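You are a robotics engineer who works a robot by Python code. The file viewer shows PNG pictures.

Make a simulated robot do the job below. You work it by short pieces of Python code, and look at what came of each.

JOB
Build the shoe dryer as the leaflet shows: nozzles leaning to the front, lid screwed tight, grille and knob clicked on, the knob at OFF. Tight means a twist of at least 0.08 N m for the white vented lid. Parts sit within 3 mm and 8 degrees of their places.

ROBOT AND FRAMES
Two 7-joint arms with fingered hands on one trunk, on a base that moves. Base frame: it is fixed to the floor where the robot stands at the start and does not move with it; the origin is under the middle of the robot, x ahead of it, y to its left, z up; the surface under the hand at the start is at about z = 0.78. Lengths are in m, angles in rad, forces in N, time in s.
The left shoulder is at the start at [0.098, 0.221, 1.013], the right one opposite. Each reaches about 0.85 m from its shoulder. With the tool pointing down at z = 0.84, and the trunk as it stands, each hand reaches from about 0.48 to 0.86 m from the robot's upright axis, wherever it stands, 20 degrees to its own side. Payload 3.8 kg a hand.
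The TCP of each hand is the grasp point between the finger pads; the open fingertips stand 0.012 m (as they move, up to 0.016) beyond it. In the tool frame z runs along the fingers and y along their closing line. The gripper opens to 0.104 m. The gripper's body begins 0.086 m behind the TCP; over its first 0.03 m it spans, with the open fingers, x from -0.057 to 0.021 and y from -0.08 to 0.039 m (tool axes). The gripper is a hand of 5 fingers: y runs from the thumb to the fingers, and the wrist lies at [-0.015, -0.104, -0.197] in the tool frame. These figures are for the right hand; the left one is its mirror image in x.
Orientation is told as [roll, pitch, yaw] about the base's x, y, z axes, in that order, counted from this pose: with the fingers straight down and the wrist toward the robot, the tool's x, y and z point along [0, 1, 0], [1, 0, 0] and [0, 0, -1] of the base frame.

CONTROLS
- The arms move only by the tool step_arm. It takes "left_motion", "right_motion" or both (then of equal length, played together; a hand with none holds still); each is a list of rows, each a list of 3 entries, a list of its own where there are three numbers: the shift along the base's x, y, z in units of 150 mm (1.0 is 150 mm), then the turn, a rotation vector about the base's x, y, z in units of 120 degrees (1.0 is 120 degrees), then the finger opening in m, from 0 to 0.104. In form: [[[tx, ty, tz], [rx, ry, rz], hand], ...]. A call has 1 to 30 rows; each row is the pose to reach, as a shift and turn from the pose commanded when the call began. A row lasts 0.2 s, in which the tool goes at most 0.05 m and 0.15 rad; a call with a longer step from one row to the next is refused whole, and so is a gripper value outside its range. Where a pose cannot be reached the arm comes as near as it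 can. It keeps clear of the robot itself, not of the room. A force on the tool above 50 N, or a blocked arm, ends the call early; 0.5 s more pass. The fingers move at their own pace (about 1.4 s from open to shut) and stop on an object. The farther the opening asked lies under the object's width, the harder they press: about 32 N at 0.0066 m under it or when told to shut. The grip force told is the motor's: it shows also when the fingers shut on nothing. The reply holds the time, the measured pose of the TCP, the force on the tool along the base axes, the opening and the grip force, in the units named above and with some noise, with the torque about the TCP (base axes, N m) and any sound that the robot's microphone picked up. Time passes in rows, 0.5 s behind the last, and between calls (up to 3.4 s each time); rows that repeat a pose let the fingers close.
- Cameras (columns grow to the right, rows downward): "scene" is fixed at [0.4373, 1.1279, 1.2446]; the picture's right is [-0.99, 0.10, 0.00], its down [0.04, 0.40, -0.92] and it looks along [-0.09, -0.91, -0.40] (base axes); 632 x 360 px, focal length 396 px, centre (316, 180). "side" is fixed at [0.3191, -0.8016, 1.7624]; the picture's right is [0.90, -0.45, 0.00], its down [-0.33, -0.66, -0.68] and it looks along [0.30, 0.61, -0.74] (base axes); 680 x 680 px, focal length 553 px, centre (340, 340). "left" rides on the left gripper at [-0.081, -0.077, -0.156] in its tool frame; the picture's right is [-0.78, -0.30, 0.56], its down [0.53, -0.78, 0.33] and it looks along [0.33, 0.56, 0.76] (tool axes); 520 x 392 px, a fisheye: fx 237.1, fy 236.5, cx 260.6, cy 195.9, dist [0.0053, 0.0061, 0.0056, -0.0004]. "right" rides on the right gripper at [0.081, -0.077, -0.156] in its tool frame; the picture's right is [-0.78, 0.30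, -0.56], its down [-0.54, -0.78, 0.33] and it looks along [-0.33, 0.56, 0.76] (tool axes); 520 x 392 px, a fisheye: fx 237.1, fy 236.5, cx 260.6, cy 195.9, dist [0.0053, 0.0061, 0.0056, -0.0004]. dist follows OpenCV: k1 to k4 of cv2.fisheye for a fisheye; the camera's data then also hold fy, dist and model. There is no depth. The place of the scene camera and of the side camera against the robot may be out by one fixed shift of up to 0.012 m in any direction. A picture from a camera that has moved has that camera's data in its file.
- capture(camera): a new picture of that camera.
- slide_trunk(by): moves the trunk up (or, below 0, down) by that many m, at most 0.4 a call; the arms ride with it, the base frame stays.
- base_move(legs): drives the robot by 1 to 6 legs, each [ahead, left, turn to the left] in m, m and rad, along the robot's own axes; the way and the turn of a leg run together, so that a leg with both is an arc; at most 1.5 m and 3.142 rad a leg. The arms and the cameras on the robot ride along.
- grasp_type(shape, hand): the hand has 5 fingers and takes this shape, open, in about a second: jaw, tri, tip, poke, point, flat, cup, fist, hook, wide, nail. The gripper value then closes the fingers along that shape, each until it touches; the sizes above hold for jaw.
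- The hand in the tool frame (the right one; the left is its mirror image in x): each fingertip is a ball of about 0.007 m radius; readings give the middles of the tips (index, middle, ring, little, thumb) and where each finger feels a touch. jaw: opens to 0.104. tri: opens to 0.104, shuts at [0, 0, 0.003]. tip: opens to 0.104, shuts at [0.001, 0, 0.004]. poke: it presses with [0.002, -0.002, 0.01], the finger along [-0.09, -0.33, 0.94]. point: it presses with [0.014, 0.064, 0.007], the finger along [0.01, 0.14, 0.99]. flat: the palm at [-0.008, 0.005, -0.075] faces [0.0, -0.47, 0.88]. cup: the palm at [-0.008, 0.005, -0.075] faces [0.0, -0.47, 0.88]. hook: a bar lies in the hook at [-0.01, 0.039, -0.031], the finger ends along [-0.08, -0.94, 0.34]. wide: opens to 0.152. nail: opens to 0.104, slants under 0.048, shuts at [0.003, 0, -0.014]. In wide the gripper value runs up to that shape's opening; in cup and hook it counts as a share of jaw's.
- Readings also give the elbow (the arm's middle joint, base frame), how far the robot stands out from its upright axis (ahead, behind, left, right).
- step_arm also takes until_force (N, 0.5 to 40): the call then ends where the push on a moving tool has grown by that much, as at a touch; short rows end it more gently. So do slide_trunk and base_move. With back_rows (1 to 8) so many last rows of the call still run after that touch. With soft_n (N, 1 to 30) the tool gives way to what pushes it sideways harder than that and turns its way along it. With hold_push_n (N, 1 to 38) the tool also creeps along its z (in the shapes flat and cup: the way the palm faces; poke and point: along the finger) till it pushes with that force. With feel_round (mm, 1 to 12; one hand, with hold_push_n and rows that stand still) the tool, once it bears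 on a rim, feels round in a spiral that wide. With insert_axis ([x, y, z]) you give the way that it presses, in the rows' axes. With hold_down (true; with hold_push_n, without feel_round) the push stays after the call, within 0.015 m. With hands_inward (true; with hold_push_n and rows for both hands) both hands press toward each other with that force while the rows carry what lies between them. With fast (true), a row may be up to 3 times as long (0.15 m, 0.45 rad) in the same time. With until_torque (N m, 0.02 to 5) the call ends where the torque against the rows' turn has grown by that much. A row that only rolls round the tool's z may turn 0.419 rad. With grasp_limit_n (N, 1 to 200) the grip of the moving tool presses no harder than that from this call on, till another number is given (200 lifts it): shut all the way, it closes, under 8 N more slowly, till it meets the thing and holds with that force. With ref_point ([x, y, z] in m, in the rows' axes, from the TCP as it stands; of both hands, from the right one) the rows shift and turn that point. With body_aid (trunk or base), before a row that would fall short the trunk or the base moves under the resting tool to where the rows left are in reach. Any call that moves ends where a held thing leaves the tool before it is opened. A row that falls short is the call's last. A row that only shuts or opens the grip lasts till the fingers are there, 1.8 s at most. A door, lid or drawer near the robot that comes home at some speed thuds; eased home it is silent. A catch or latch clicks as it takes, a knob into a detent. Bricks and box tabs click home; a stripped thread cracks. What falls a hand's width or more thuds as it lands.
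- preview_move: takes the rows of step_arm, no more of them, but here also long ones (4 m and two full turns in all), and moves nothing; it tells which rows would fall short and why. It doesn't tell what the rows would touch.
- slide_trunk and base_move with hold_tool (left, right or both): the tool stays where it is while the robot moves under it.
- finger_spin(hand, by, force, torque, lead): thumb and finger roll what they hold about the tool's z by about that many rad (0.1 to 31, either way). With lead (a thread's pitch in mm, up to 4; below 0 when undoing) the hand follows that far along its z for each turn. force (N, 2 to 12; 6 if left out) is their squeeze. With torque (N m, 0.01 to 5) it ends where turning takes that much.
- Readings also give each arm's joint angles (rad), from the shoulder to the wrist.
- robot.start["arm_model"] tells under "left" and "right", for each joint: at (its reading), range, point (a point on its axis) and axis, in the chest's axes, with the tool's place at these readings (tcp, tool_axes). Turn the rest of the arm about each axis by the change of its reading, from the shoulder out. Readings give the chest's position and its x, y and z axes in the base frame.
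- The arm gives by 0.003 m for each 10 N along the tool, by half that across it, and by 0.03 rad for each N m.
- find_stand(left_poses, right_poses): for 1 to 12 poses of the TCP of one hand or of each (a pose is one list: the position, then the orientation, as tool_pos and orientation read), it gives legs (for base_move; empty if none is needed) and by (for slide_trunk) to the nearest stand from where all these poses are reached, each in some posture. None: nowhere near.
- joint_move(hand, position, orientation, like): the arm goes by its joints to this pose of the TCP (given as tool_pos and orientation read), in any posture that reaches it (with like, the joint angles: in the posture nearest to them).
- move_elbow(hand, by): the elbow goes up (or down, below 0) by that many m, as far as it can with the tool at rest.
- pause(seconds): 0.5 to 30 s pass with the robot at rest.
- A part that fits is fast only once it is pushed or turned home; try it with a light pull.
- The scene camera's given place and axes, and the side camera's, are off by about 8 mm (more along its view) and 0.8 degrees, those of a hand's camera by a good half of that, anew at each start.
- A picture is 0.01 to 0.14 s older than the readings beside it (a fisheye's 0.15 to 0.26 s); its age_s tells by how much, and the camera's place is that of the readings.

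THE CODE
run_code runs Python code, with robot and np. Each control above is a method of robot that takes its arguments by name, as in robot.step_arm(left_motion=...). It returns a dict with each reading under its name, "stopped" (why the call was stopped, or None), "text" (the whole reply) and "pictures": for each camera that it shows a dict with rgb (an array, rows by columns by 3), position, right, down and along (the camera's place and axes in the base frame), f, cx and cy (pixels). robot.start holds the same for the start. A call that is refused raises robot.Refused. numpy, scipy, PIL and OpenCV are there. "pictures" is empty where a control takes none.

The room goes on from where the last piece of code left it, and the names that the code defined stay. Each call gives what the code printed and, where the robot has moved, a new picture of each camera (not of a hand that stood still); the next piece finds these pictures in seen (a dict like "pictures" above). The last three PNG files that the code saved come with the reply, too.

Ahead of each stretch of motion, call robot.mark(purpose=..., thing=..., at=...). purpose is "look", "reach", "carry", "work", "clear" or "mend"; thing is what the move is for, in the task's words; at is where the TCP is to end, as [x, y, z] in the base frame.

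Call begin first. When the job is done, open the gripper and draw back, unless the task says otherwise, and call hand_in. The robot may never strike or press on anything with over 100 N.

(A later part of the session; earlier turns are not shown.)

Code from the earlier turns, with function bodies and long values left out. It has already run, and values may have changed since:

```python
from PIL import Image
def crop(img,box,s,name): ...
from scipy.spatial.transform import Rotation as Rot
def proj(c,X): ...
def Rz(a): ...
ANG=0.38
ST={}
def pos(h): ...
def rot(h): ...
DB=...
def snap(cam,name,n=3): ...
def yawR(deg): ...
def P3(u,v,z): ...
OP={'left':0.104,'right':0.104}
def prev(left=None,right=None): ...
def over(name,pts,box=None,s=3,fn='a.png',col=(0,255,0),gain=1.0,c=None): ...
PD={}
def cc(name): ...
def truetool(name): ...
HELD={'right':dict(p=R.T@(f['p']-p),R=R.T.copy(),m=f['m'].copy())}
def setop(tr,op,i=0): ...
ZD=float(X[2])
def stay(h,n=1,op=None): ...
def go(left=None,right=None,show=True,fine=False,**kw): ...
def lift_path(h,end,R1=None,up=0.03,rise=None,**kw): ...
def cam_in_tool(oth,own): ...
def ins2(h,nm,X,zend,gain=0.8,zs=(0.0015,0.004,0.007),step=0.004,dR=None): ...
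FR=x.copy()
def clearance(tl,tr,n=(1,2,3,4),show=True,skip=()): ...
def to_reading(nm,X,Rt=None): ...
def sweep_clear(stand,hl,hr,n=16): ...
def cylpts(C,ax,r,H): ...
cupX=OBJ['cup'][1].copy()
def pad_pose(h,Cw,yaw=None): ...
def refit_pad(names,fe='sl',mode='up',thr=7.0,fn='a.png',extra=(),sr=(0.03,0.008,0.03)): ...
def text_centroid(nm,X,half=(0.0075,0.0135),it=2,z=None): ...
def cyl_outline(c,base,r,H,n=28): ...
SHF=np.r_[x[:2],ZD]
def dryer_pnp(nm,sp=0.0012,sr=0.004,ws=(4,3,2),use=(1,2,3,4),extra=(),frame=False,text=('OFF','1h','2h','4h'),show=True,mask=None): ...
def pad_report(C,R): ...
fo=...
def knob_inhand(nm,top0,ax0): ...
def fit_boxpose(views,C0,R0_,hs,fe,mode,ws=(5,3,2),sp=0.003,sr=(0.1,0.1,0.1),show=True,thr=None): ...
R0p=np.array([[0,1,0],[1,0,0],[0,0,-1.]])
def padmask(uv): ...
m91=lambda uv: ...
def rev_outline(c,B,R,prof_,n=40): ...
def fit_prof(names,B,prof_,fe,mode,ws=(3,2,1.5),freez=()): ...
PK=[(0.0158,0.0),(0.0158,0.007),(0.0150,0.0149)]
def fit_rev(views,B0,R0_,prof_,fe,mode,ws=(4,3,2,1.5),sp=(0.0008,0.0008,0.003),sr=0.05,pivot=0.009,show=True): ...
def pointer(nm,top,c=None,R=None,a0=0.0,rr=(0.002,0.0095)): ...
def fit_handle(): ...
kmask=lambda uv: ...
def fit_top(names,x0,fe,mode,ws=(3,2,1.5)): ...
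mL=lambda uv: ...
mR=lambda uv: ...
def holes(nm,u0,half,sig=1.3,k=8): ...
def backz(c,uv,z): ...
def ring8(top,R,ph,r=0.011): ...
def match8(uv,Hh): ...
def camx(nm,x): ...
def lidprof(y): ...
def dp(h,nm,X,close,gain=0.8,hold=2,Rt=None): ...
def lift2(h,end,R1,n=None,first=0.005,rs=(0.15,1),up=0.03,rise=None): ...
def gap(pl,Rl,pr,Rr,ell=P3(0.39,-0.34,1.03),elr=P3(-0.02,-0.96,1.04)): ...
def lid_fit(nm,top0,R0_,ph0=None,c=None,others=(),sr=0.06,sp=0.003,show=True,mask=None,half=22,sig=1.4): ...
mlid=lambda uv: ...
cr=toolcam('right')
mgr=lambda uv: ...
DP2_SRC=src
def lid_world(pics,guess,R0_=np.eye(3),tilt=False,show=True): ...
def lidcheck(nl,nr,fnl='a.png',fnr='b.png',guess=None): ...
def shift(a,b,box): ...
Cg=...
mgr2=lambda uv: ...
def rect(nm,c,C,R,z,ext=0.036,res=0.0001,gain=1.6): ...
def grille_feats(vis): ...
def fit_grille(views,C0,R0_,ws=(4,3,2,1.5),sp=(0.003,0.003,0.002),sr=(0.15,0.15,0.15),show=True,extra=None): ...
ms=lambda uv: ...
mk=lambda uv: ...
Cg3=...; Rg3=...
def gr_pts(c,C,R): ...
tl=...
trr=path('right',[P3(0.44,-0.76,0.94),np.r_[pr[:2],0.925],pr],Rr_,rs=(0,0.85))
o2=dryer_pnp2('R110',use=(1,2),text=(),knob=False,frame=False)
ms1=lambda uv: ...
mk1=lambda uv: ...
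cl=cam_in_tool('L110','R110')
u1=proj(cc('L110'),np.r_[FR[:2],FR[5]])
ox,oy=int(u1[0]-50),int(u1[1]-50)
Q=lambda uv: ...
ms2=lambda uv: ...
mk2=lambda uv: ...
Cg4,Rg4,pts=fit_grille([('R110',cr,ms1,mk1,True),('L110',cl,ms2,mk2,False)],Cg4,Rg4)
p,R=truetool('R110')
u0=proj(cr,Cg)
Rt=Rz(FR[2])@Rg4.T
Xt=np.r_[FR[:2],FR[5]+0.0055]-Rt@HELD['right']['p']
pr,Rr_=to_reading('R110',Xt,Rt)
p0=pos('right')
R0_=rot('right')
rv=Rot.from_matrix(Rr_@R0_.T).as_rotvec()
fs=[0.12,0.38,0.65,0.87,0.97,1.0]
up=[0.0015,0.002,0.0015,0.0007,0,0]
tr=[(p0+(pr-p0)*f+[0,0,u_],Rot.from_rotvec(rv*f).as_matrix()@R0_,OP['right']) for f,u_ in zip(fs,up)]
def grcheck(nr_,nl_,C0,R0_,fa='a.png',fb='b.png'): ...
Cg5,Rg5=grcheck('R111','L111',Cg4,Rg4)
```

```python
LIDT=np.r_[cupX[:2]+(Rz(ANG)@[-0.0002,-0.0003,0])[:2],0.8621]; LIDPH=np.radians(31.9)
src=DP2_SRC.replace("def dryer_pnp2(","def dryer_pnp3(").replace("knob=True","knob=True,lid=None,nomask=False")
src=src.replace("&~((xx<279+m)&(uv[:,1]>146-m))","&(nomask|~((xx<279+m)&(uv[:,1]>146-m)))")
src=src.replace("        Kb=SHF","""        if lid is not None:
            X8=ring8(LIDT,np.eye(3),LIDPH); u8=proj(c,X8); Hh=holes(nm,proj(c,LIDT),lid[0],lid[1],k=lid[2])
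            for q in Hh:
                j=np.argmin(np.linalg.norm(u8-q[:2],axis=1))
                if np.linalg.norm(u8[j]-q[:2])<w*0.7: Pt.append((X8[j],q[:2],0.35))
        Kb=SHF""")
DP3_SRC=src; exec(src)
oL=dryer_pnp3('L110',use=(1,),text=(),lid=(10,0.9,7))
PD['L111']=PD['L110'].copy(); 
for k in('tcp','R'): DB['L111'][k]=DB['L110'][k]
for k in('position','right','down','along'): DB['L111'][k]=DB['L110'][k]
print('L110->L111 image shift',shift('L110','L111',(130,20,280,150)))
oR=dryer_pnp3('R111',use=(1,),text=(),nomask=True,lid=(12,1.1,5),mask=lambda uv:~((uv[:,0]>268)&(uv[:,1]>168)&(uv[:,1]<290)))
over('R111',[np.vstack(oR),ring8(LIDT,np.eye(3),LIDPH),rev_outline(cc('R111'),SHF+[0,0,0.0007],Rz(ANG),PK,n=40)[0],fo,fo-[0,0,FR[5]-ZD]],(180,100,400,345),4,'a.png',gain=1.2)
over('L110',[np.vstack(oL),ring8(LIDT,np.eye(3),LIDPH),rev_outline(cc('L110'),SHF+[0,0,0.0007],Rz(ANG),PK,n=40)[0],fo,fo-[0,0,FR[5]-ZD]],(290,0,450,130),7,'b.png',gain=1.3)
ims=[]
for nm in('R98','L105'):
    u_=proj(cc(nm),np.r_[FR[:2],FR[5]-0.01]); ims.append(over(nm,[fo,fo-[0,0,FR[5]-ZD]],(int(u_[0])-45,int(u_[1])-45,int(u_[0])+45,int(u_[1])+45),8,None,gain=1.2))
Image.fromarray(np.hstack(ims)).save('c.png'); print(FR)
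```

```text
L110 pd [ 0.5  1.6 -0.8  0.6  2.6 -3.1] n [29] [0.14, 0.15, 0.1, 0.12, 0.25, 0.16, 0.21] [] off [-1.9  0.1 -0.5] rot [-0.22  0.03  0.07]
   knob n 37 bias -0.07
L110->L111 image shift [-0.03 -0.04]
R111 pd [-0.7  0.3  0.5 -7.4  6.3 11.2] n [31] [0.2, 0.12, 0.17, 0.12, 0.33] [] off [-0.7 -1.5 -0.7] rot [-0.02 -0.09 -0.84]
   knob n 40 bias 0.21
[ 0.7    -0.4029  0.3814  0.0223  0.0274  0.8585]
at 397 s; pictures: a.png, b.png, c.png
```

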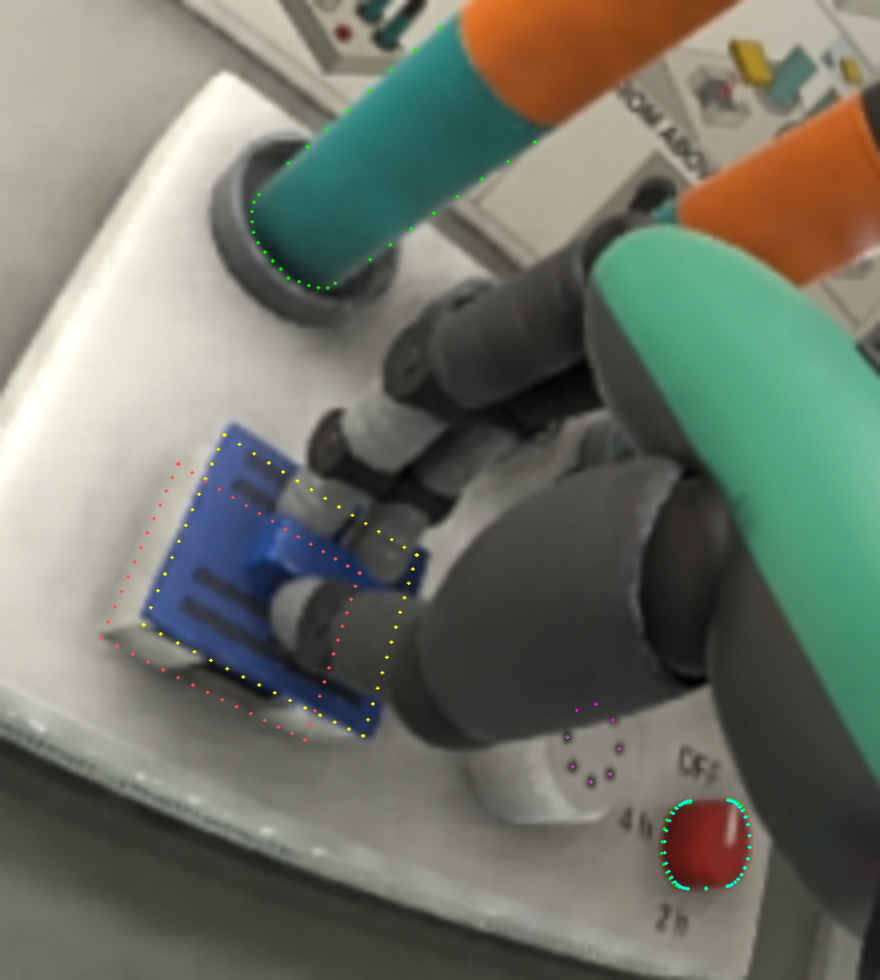

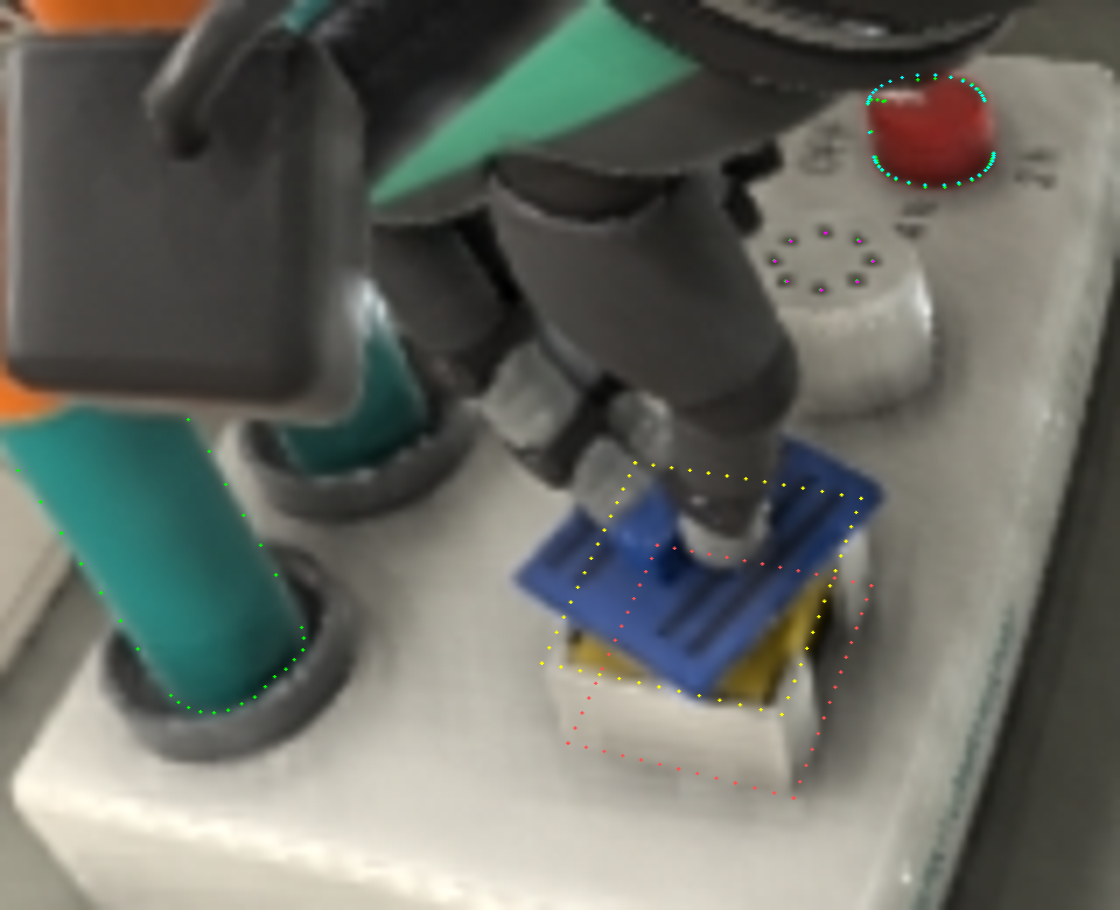

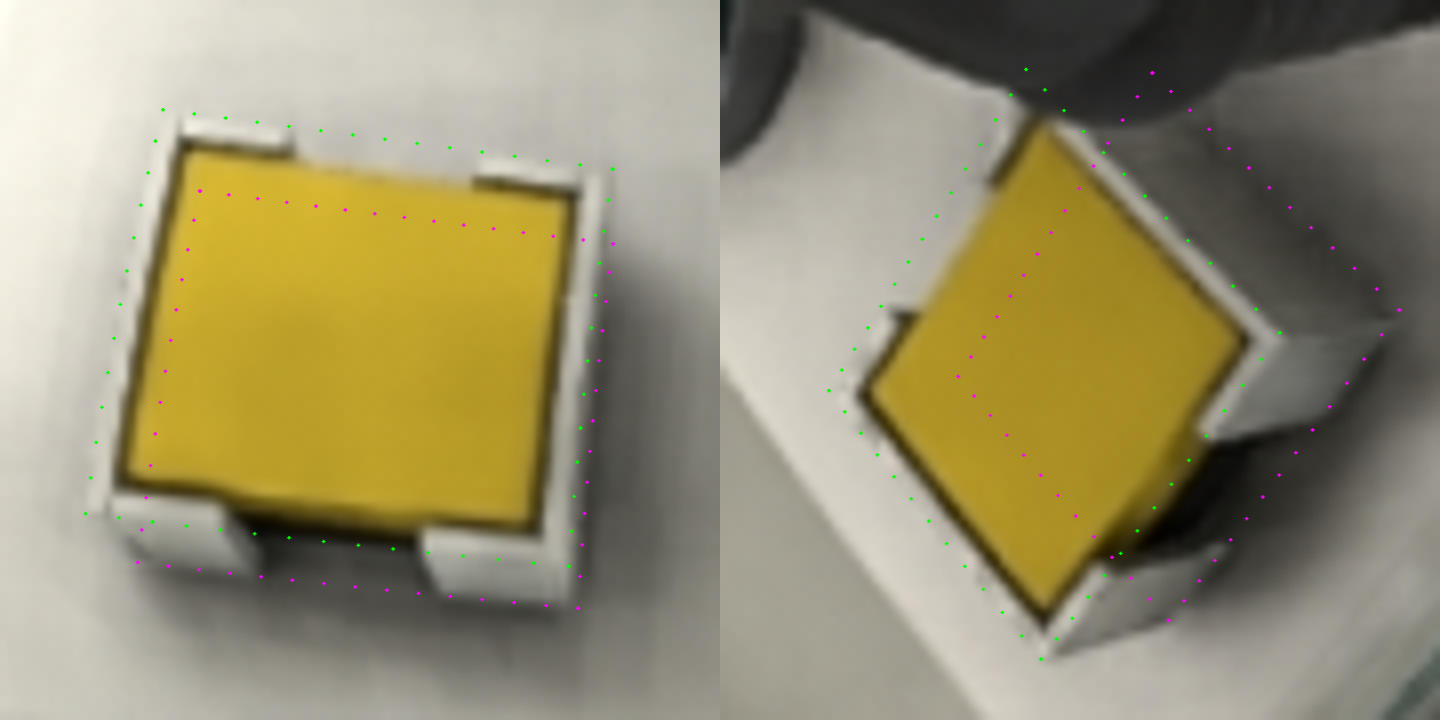

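```python
def grcheck2(nr_,nl_,C0,R0_,fa='a.png',fb='b.png',reg=True,m2=None,k2=None):
    if reg:
        dryer_pnp3(nr_,use=(1,),text=(),nomask=True,lid=(12,1.1,5),mask=lambda uv:~((uv[:,0]>268)&(uv[:,1]>168)&(uv[:,1]<290)))
        PD[nl_]=PD['L110'].copy()
        for k in('tcp','R','position','right','down','along'): DB[nl_][k]=DB['L110'][k]
        print('L image shift',shift('L110',nl_,(130,20,280,150)))
    cl=cam_in_tool(nl_,nr_)
    m2=m2 or (lambda uv:~((Q(uv)[:,0]<600)&(Q(uv)[:,1]<440)))
    k2=k2 or (lambda uv:~((Q(uv)[:,0]<580)&(Q(uv)[:,1]<475)))
    C,R_,pts=fit_grille([(nr_,cr,ms1,mk1,True),(nl_,cl,m2,k2,False)],C0,R0_)
    p,R=truetool(nr_); print('world',np.round(Rz(ANG).T@(p+R@C-np.r_[FR[:2],FR[5]])*1000,1),np.round(np.degrees(Rot.from_matrix(Rz(FR[2]).T@R@R_).as_euler('xyz')),1))
    fo2=fo-[0,0,FR[5]-ZD]
    over(nr_,gr_pts(cr,C,R_)[:1]+[fo,pts[0],fo2],(u0[0]-65,u0[1]-50,u0[0]+45,u0[1]+60),8,fa,gain=1.2)
    over(nl_,gr_pts(cl,C,R_)[:1]+[fo,pts[1],fo2],(u1[0]-50,u1[1]-50,u1[0]+50,u1[1]+50),9,fb,gain=1.3)
    return C,R_
Cg5,Rg5=grcheck2('R111','L111',Cg5,Rg5,reg=False)
```

```text
n [77, 76] cost 17.5 C [-0.1 -0.8 16. ] euler [-0.3  1.8 -1.7] sd [0.4 0.3 0.8 0.4 0.5 0.2] bias [0.27 0.21] sh [-0.  -0.   0.1 -0.2]
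world [-1.4  2.7  7.1] [-0.3  1.7 -2. ]
at 397 s; pictures: a.png, b.png
```

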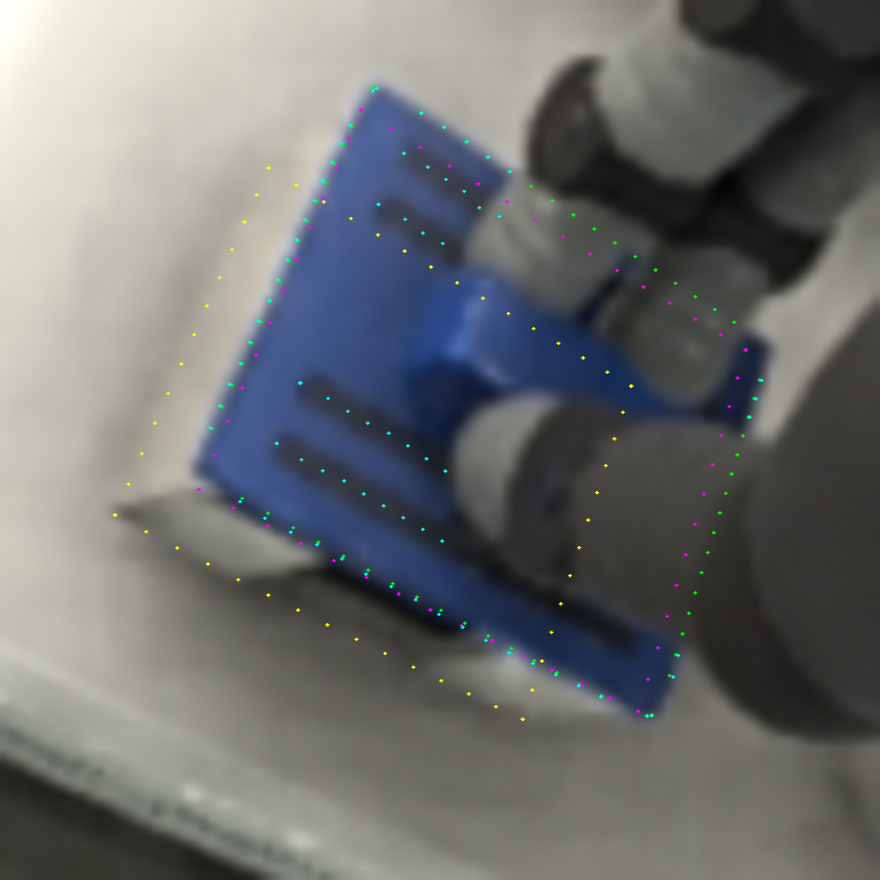

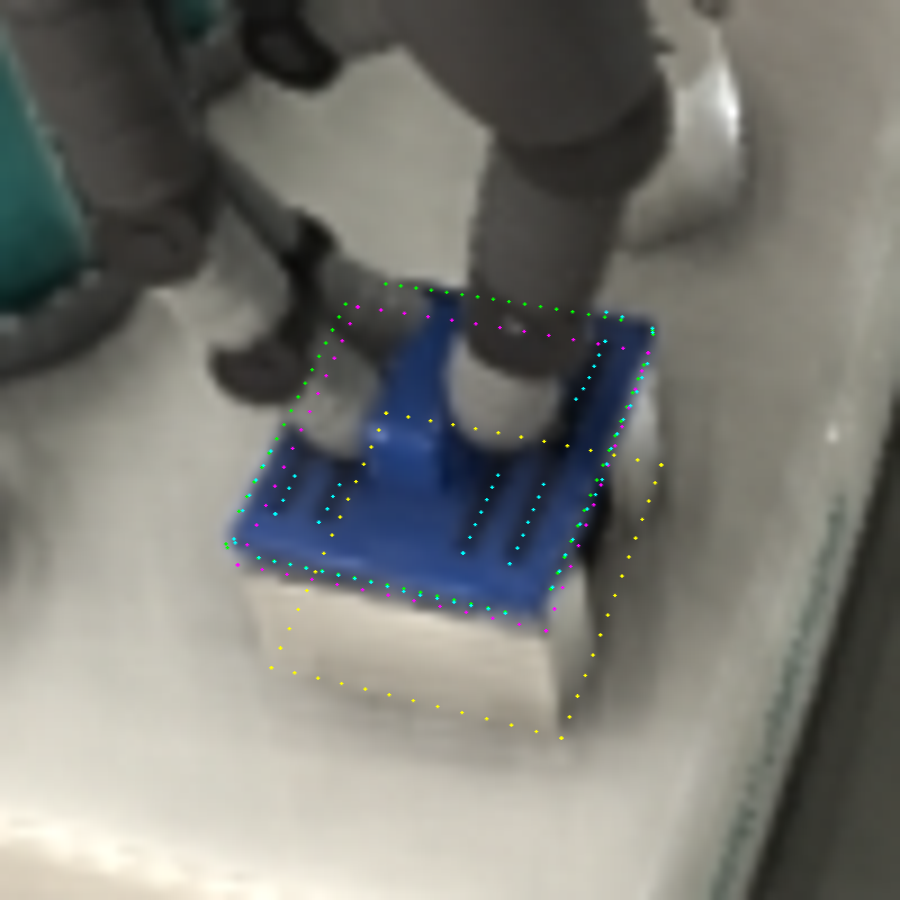

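```python
HELD['right']=dict(p=Cg5-0.0014*Rg5[:,2],R=Rg5,kind='grille')
p,R=truetool('R111'); dR=Rz(FR[2])@(R@Rg5).T; dR=Rot.from_rotvec(Rot.from_matrix(dR).as_rotvec()*0.85).as_matrix()
tr=ins2('right','R111',np.r_[FR[:2],FR[5]],FR[5]-0.004,gain=0.8,zs=(0.0005,0.0015,0.003),step=0.0025,dR=dR)
print([np.round(t[0],4) for t in tr])
robot.mark(purpose='carry',thing='blue grille',at=[float(x) for x in tr[-1][0]+[0,0,0.004]])
r=go(None,tr,fine=True,until_force=5)
snap('left','L112',5); snap('right','R112',5); print(ST['right_fingertips'])
Cg6,Rg6=grcheck2('R112','L112',Cg5,Rg5)
```

```text
offset [ 1.9 -1.6 -4.6] drop 0.0097
[array([ 0.7002, -0.4003,  0.8819]), array([ 0.7006, -0.4008,  0.8809]), array([ 0.7006, -0.4008,  0.8794]), array([ 0.7006, -0.4008,  0.8772]), array([ 0.7006, -0.4008,  0.8749]), array([ 0.7006, -0.4008,  0.8727])]
t 399.3 stopped: stopped in row 6 (right hand): the force on the tool changed by as much as was asked; the commanded pose now l | base [0.0804, -0.4115, -0.012]
   left [0.6117, -0.1776, 0.9465] [0.001, 0.002, -0.183] F [0.0, 1.2, -0.2] T [0.02, 0.01, -0.02] op 0.0574 g 0.1 elb [ 0.3  -0.04] 1.03
   right [0.7026, -0.4037, 0.8745] [0.002, -0.028, 0.41] F [3.7, -1.8, 0.7] T [-0.05, 0.06, -0.1] op 0.0028 g 22.0 elb [ 0.14 -0.85] 1.0
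   >> ['right_touch: [[0.012, 0.005, 0.0043], [-0.0099, 0.0048, 0.0041], -, -, [0.0032, -0.0082, 0.0034]]', 'heard: snap']
   err right [ 2.  -2.9  1.8] [-0.07 -0.21 -0.59]
[[0.0122, 0.0088, 0.0041], [-0.01, 0.0078, 0.0039], [-0.0253, -0.0036, -0.0665], [-0.0366, -0.0068, -0.0707], [0.0017, -0.0115, 0.0031]]
R112 pd [-1.   0.6 -0.1  0.9 -1.6  0.5] n [31] [0.07, 0.12, 0.19, 0.08, 0.15] [] off [-1.   0.4 -0.9] rot [0.09 0.04 0.04]
   knob n 40 bias 0.19
L image shift [-0.32 -0.06]
n [75, 80] cost 20.8 C [ 0.9 -0.9 15.9] euler [-0.   2.3 -0.7] sd [0.4 0.4 0.8 0.4 0.5 0.2] bias [0.35 0.16] sh [-0.  -0.   0.2 -0.7]
world [ 0.8  0.  -0.8] [0.2 0.7 1. ]
at 399 s; pictures: scene, right, side, a.png, b.png
```

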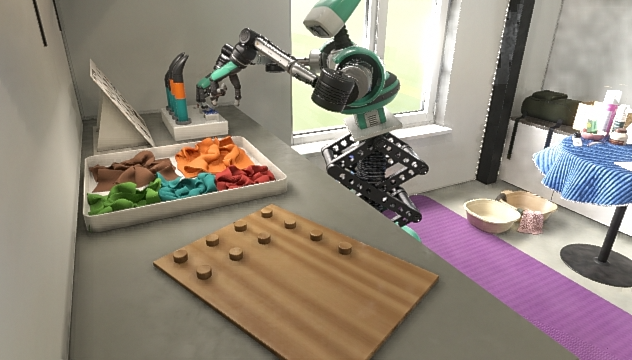

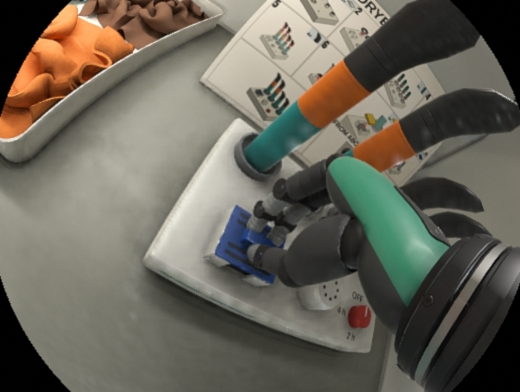

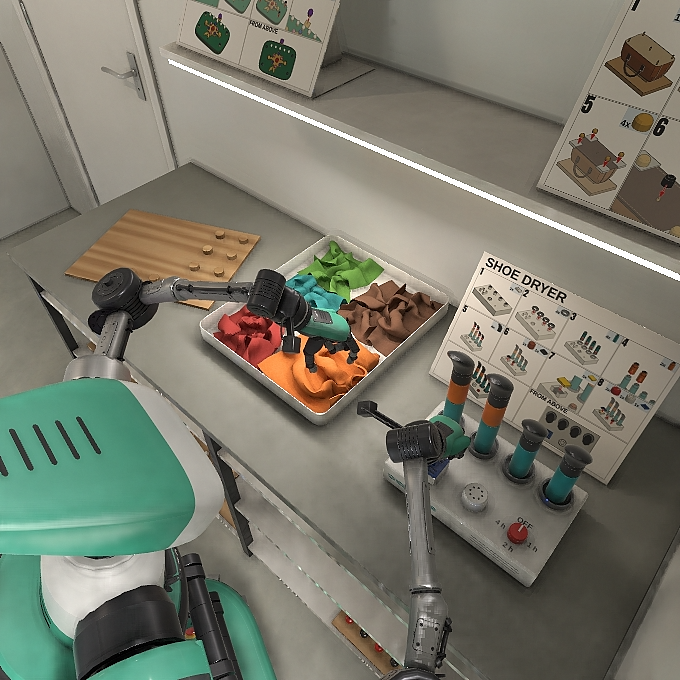

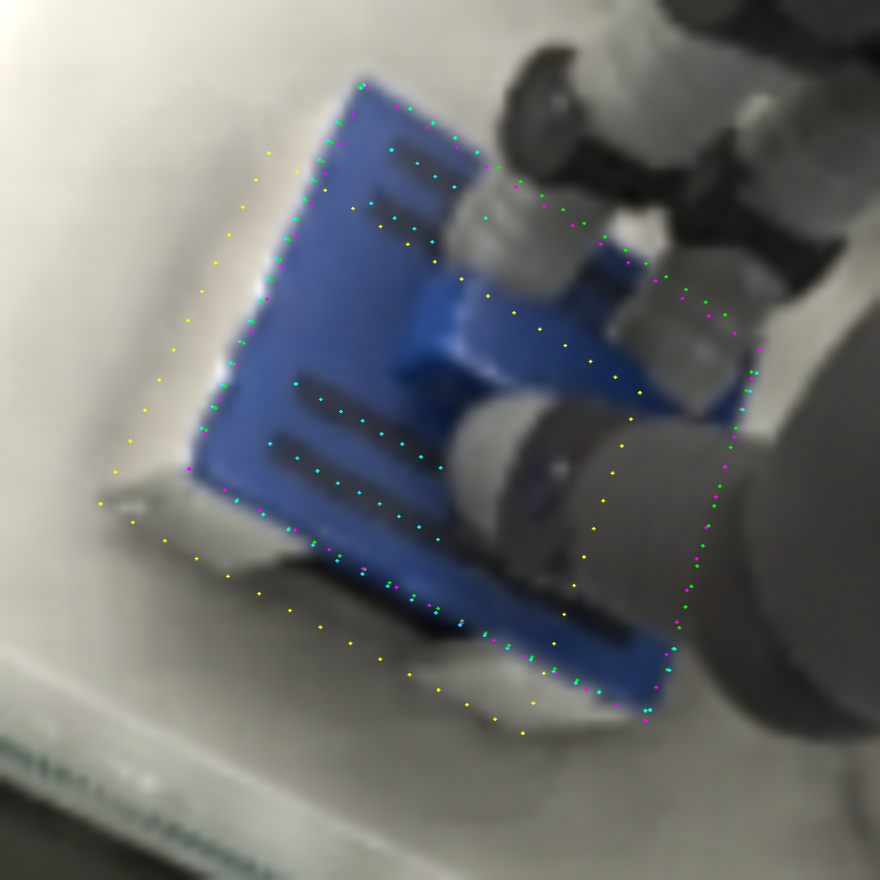

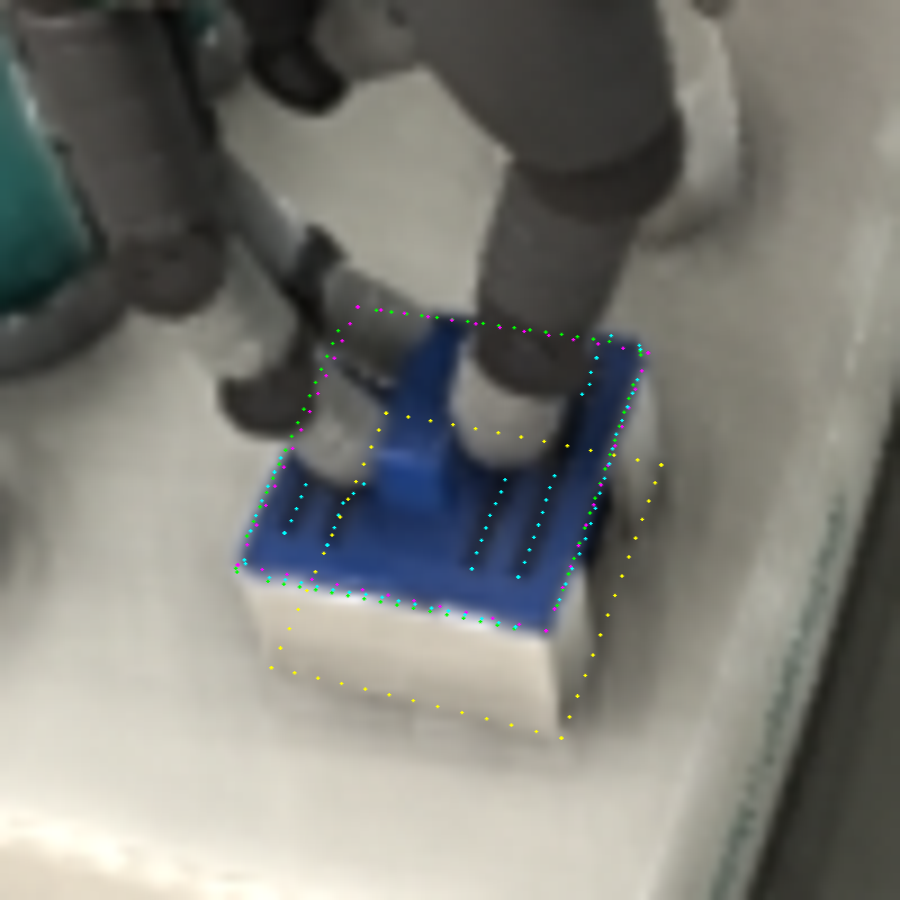

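```python
p0=pos('right'); R0_=rot('right')
robot.mark(purpose='work',thing='blue grille (light pull check)',at=[float(x) for x in p0+[0,0,0.002]])
tr=[(p0+[0,0,d],R0_,OP['right']) for d in(0.001,0.002,0.003,0.004)]
r=go(None,tr,fine=True,until_force=3.5)
snap('left','L113',5); snap('right','R113',5); print(ST['right_fingertips'])
Cg7,Rg7=grcheck2('R113','L113',Cg6,Rg6)
print('grille shift in the left picture',shift('L112','L113',(368,93,402,112)))
```

```text
t 400.6 stopped: stopped in row 4 (right hand): the force on the tool changed by as much as was asked; the commanded pose now l | base [0.0804, -0.4114, -0.012]
   left [0.6116, -0.1773, 0.9466] [0.001, 0.002, -0.183] F [-0.2, -0.8, -0.3] T [0.01, -0.02, -0.01] op 0.0574 g 0.1 elb [ 0.3  -0.04] 1.03
   right [0.7023, -0.403, 0.8734] [0.006, -0.03, 0.417] F [1.6, -1.7, -2.1] T [-0.04, 0.0, -0.06] op 0.0035 g 22.2 elb [ 0.13 -0.85] 1.0
   >> ['right_touch: [[0.0096, 0.0048, 0.0038], [-0.008, 0.0046, 0.0033], -, -, [0.002, -0.0071, 0.004]]']
   err right [-0.3  0.7 -5.1] [ 0.26 -0.01  0.41]
[[0.0099, 0.0083, 0.0039], [-0.0076, 0.0081, 0.0044], [-0.0253, -0.0036, -0.0665], [-0.0366, -0.0068, -0.0707], [0.0012, -0.0121, 0.0029]]
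R113 pd [-0.6  0.4 -0.9  0.5 -1.3  2.2] n [29] [0.11, 0.2, 0.04, 0.11, 0.13] [] off [-1.3  0.4 -0. ] rot [ 0.14  0.04 -0.05]
   knob n 40 bias 0.18
L image shift [0.08 0.04]
n [75, 83] cost 22.2 C [ 0.1 -0.6 15.5] euler [ 0.8  2.2 -0.6] sd [0.4 0.3 0.8 0.5 0.5 0.2] bias [0.3  0.06] sh [-0.  -0.   0.4 -0.2]
world [ 0.9  0.2 -0.6] [1.3 0.5 1.4]
grille shift in the left picture [-1.04 -0.26]
at 401 s; pictures: scene, side, a.png, b.png
```

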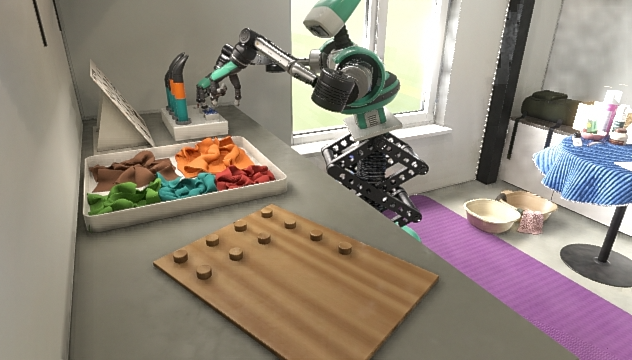

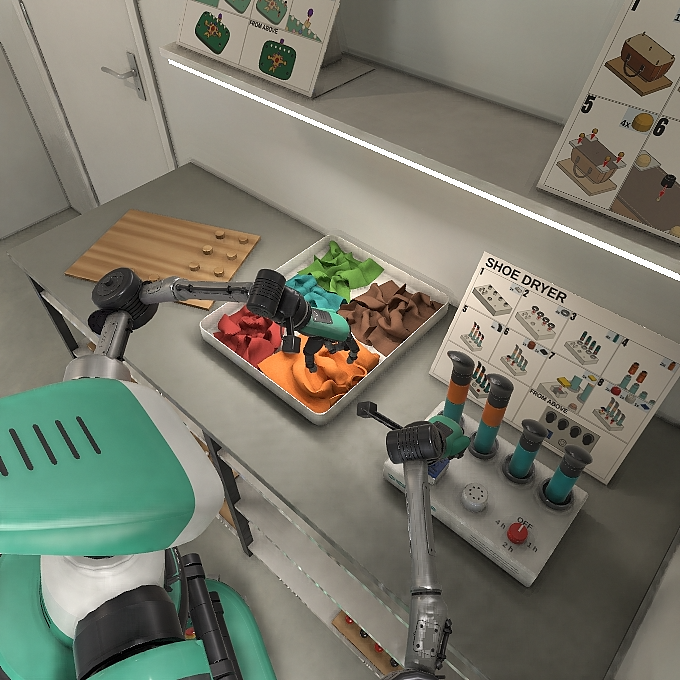

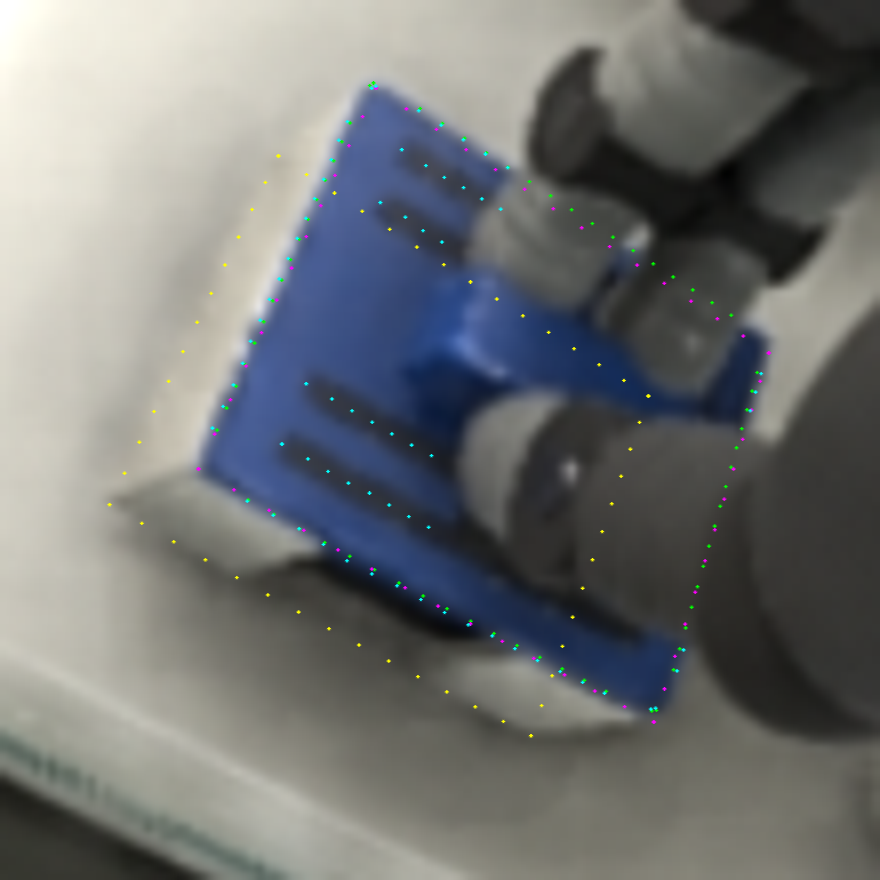

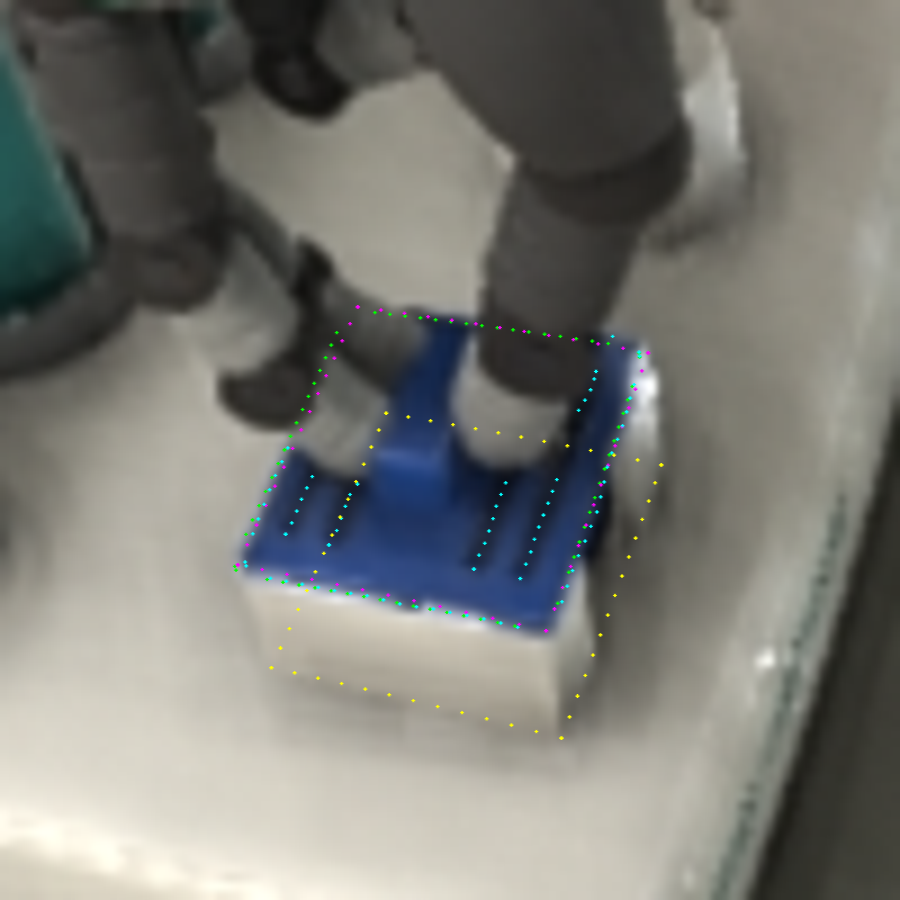

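```python
pw=P3(0.40,-0.72,0.97); Rw=yawR(-12)
t=lift_path('right',pw,Rw,up=0.025,rise=0.06,rs=(0.25,1),n=8)
tr=stay('right',1,0.034)+setop(t,0.034)
clearance(None,tr); prev(None,tr)
robot.mark(purpose='clear',thing='blue grille',at=[float(x) for x in pw])
r=go(None,tr); HELD['right']=None; HELD['left']=None
snap('left','L114',5); snap('right','R114',5); snap('side','S114',5); snap('scene','C114',3)
crop(np.clip(DB['R114']['rgb']*1.25,0,255),(0,0,400,330),2.8,'a.png')
crop(np.clip(DB['L114']['rgb']*1.3,0,255),(200,0,470,180),4,'b.png')
crop(np.clip(DB['S114']['rgb']*1.2,0,255),(370,240,680,600),3.2,'c.png')
```

```text
clear arms 0.096 (2, 'cam', 'cam') [107, 103, 96, 108, 125, 144, 157, 164, 165]
clear left 0.167 (0, 'fing2', 'tower1') [167, 167, 167, 167, 167, 167, 167, 167, 167]
clear right 0.038 (0, 'fing2', 'tower1') [38, 38, 38, 62, 78, 93, 103, 108, 110]
preview 9 every row is in reach
right fingertips at the last pose, as now bent (base frame): [[0.644, -0.509, 0.968], [0.646, -0.527, 0.968], [0.637, -0.545, 1.038], [0.637, -0.558, 1.042], [0.625, -0.521, 0.969]]
t 403.9 stopped:  | base [0.0804, -0.4114, -0.012]
   left [0.6112, -0.1773, 0.9467] [0.001, 0.002, -0.183] F [-0.7, 0.0, 0.1] T [0.02, -0.01, 0.02] op 0.0574 g 0.1 elb [ 0.3  -0.04] 1.03
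   right [0.636, -0.5204, 0.9735] [0.0, 0.003, 0.172] F [0.1, 0.2, -0.6] T [-0.06, 0.0, 0.04] op 0.0353 g 0.1 elb [ 0.06 -0.91] 1.04
   err right [-2.5 -0.1  3.5] [-0.03  0.17  0.08]
at 404 s; pictures: scene, right, side, a.png, b.png, c.png
```

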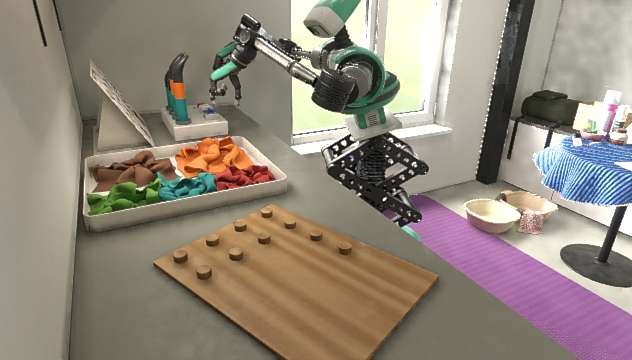

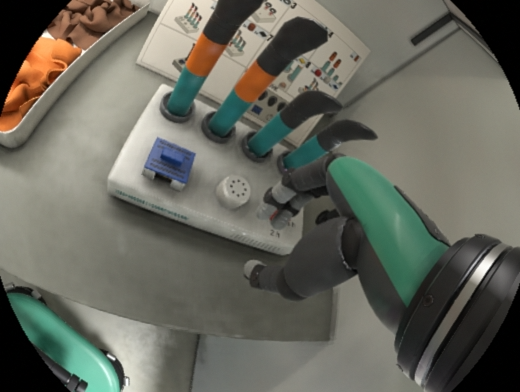

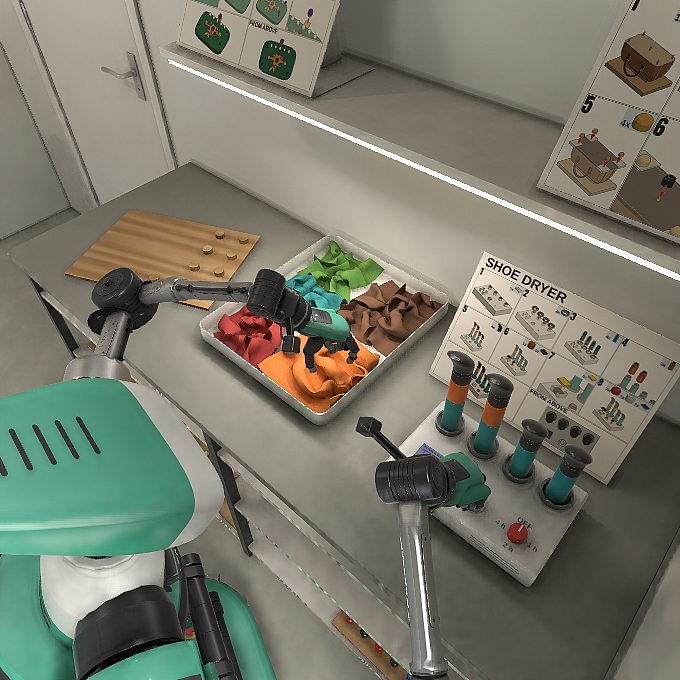

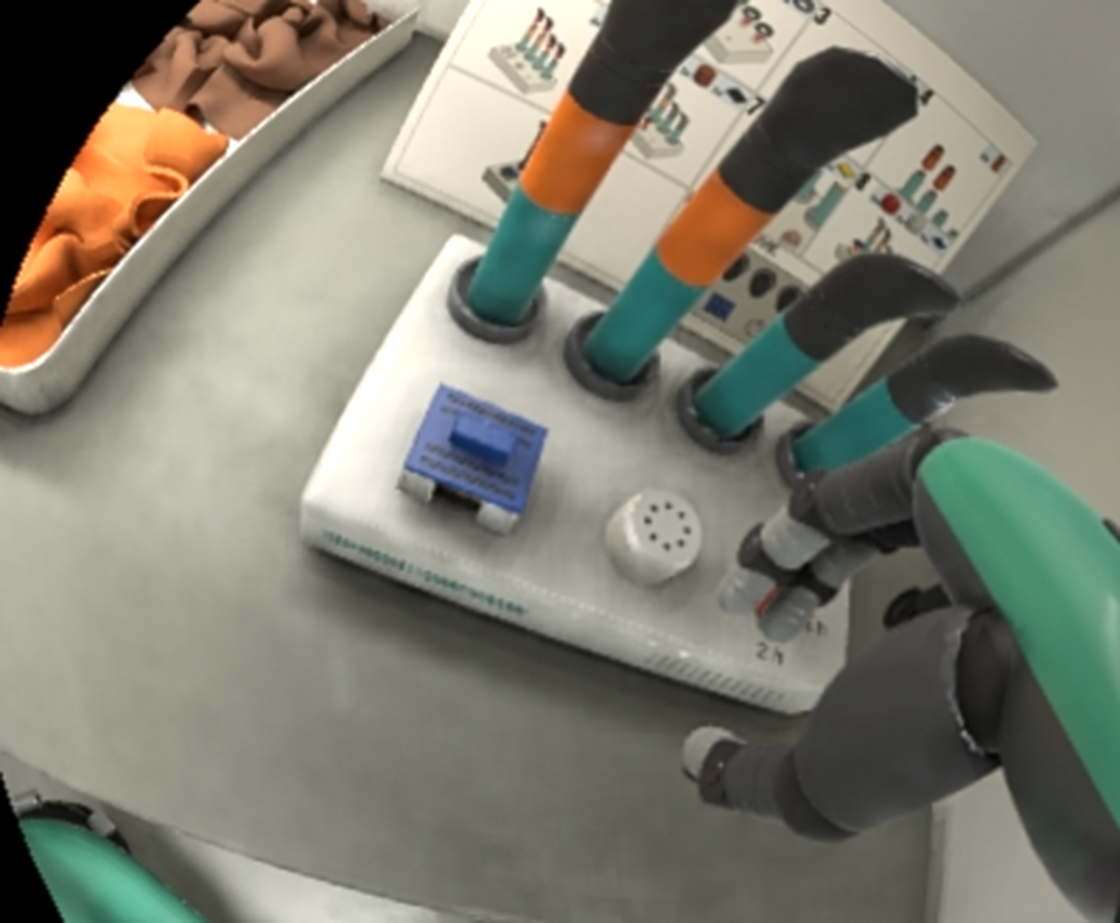

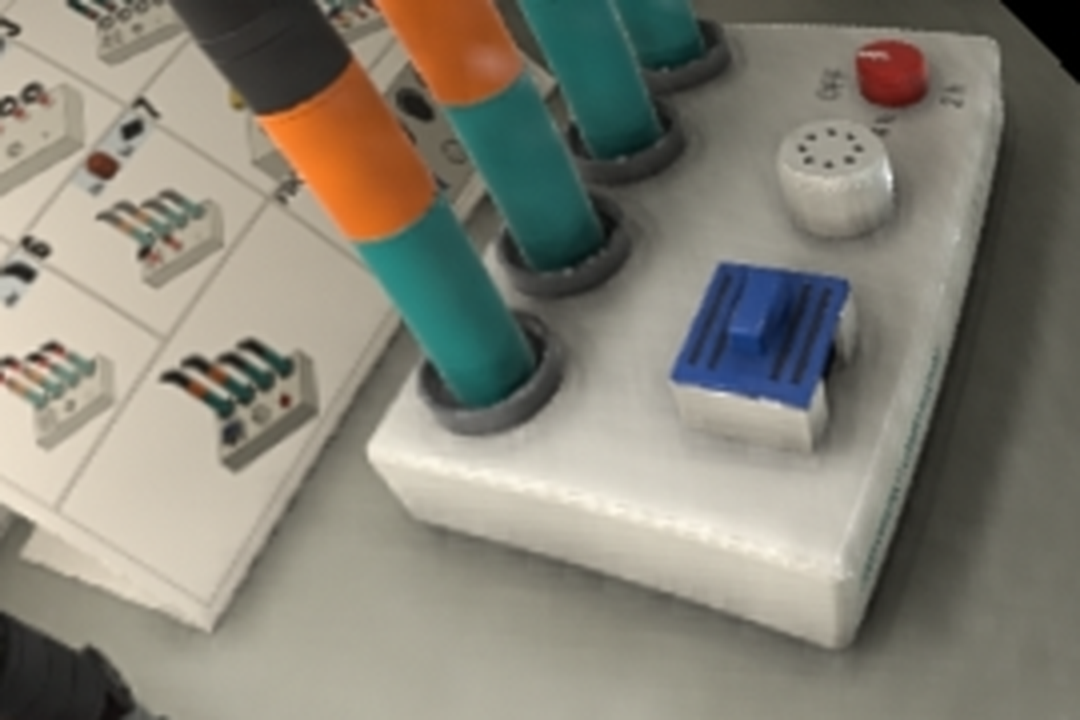

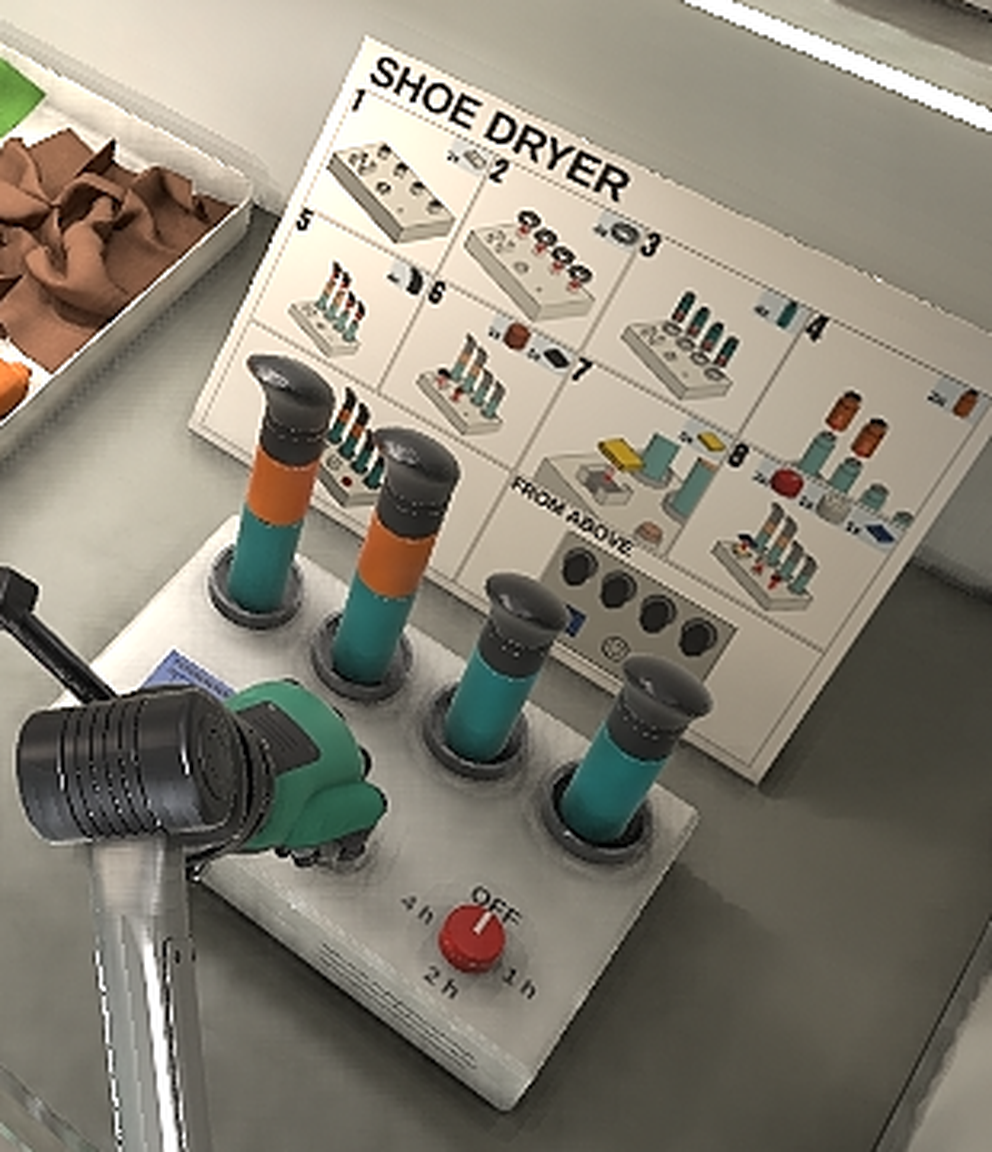

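```python
dryer_pnp3('R114',use=(1,2,3),text=(),knob=False,nomask=True,lid=(14,1.1,8),mask=lambda uv:~((uv[:,0]>262)&(uv[:,1]>165)))
dryer_pnp3('L114',use=(1,2),text=(),lid=(10,0.9,8))
al=lambda uv:np.ones(len(uv),bool)
C_,R_,pts=fit_grille([('R114',cc('R114'),al,None,False),('L114',cc('L114'),al,None,False)],np.r_[FR[:2],FR[5]],Rz(FR[2]))
print('grille centre - frame rim centre (u,v,z) mm',np.round(Rz(ANG).T@(C_-np.r_[FR[:2],FR[5]])*1000,1))
y=lid_world([('R114',14,1.1),('L114',10,0.9)],LIDT)
print('pointer',pointer('S114',SHF+[0,0,0.0157],a0=ANG)[0]-np.degrees(ANG),'shift of knob vs S100',shift('S100','S114',(495,515,540,555)))
for nm_,b in(('noz1',(440,345,480,400)),('noz2',(480,370,520,420)),('noz3',(515,415,550,460)),('noz4',(555,440,595,490))): print(nm_,shift('S100','S114',b))
S0i=DB['S0']['rgb'] if 'S0' in DB else robot.start['pictures']['side']['rgb']
C0i=robot.start['pictures']['scene']['rgb']
Image.fromarray(np.hstack([np.asarray(S0i),DB['S114']['rgb']]).astype(np.uint8)).save('a.png')
Image.fromarray(np.vstack([np.asarray(C0i),DB['C114']['rgb']]).astype(np.uint8)).save('b.png')
```

```text
R114 pd [-0.4  0.6 -0.1 -1.1 -1.3  1. ] n [30, 29, 31] [0.04, 0.17, 0.04, 0.22, 0.08, 0.21, 0.12, 0.09] [] off [-0.9  0.  -0.5] rot [ 0.06  0.08 -0.05]
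   knob n 0 bias 0.00
L114 pd [ 0.1  0.8 -0.5 -1.3  4.  -2.2] n [31, 31] [0.05, 0.14, 0.05, 0.18, 0.02, 0.28, 0.02, 0.04] [] off [-1.4 -0.1 -0.4] rot [-0.2   0.18  0.06]
   knob n 40 bias 0.04
n [68, 68] cost 5.9 C [ 700.1 -402.4  859.1] euler [-0.1 -0.   1.4] sd [0.8 0.8 1.2 0.5 0.6 0.3] bias [ 0.05 -0.15] sh [-0.2 -0.1  0.  -0.2]
grille centre - frame rim centre (u,v,z) mm [0.3 0.4 0.5]
lid top - cup (u,v,z) [-0.6  0.3 16.3] z 0.8630 phase 32.0 tilt [-0.3 -0.1] rms 0.08 shift [ 0.2  0.1 -0.1  0.2] sd [0.9 0.7 1.1 0.4 0.6 0.5]
pointer -0.41604584741273243 shift of knob vs S100 [-0.01 -0.04]
noz1 [-0.04  0.02]
noz2 [-0.03  0.02]
noz3 [-0.07 -0.02]
noz4 [-0.03  0.01]
at 404 s; pictures: a.png, b.png
```

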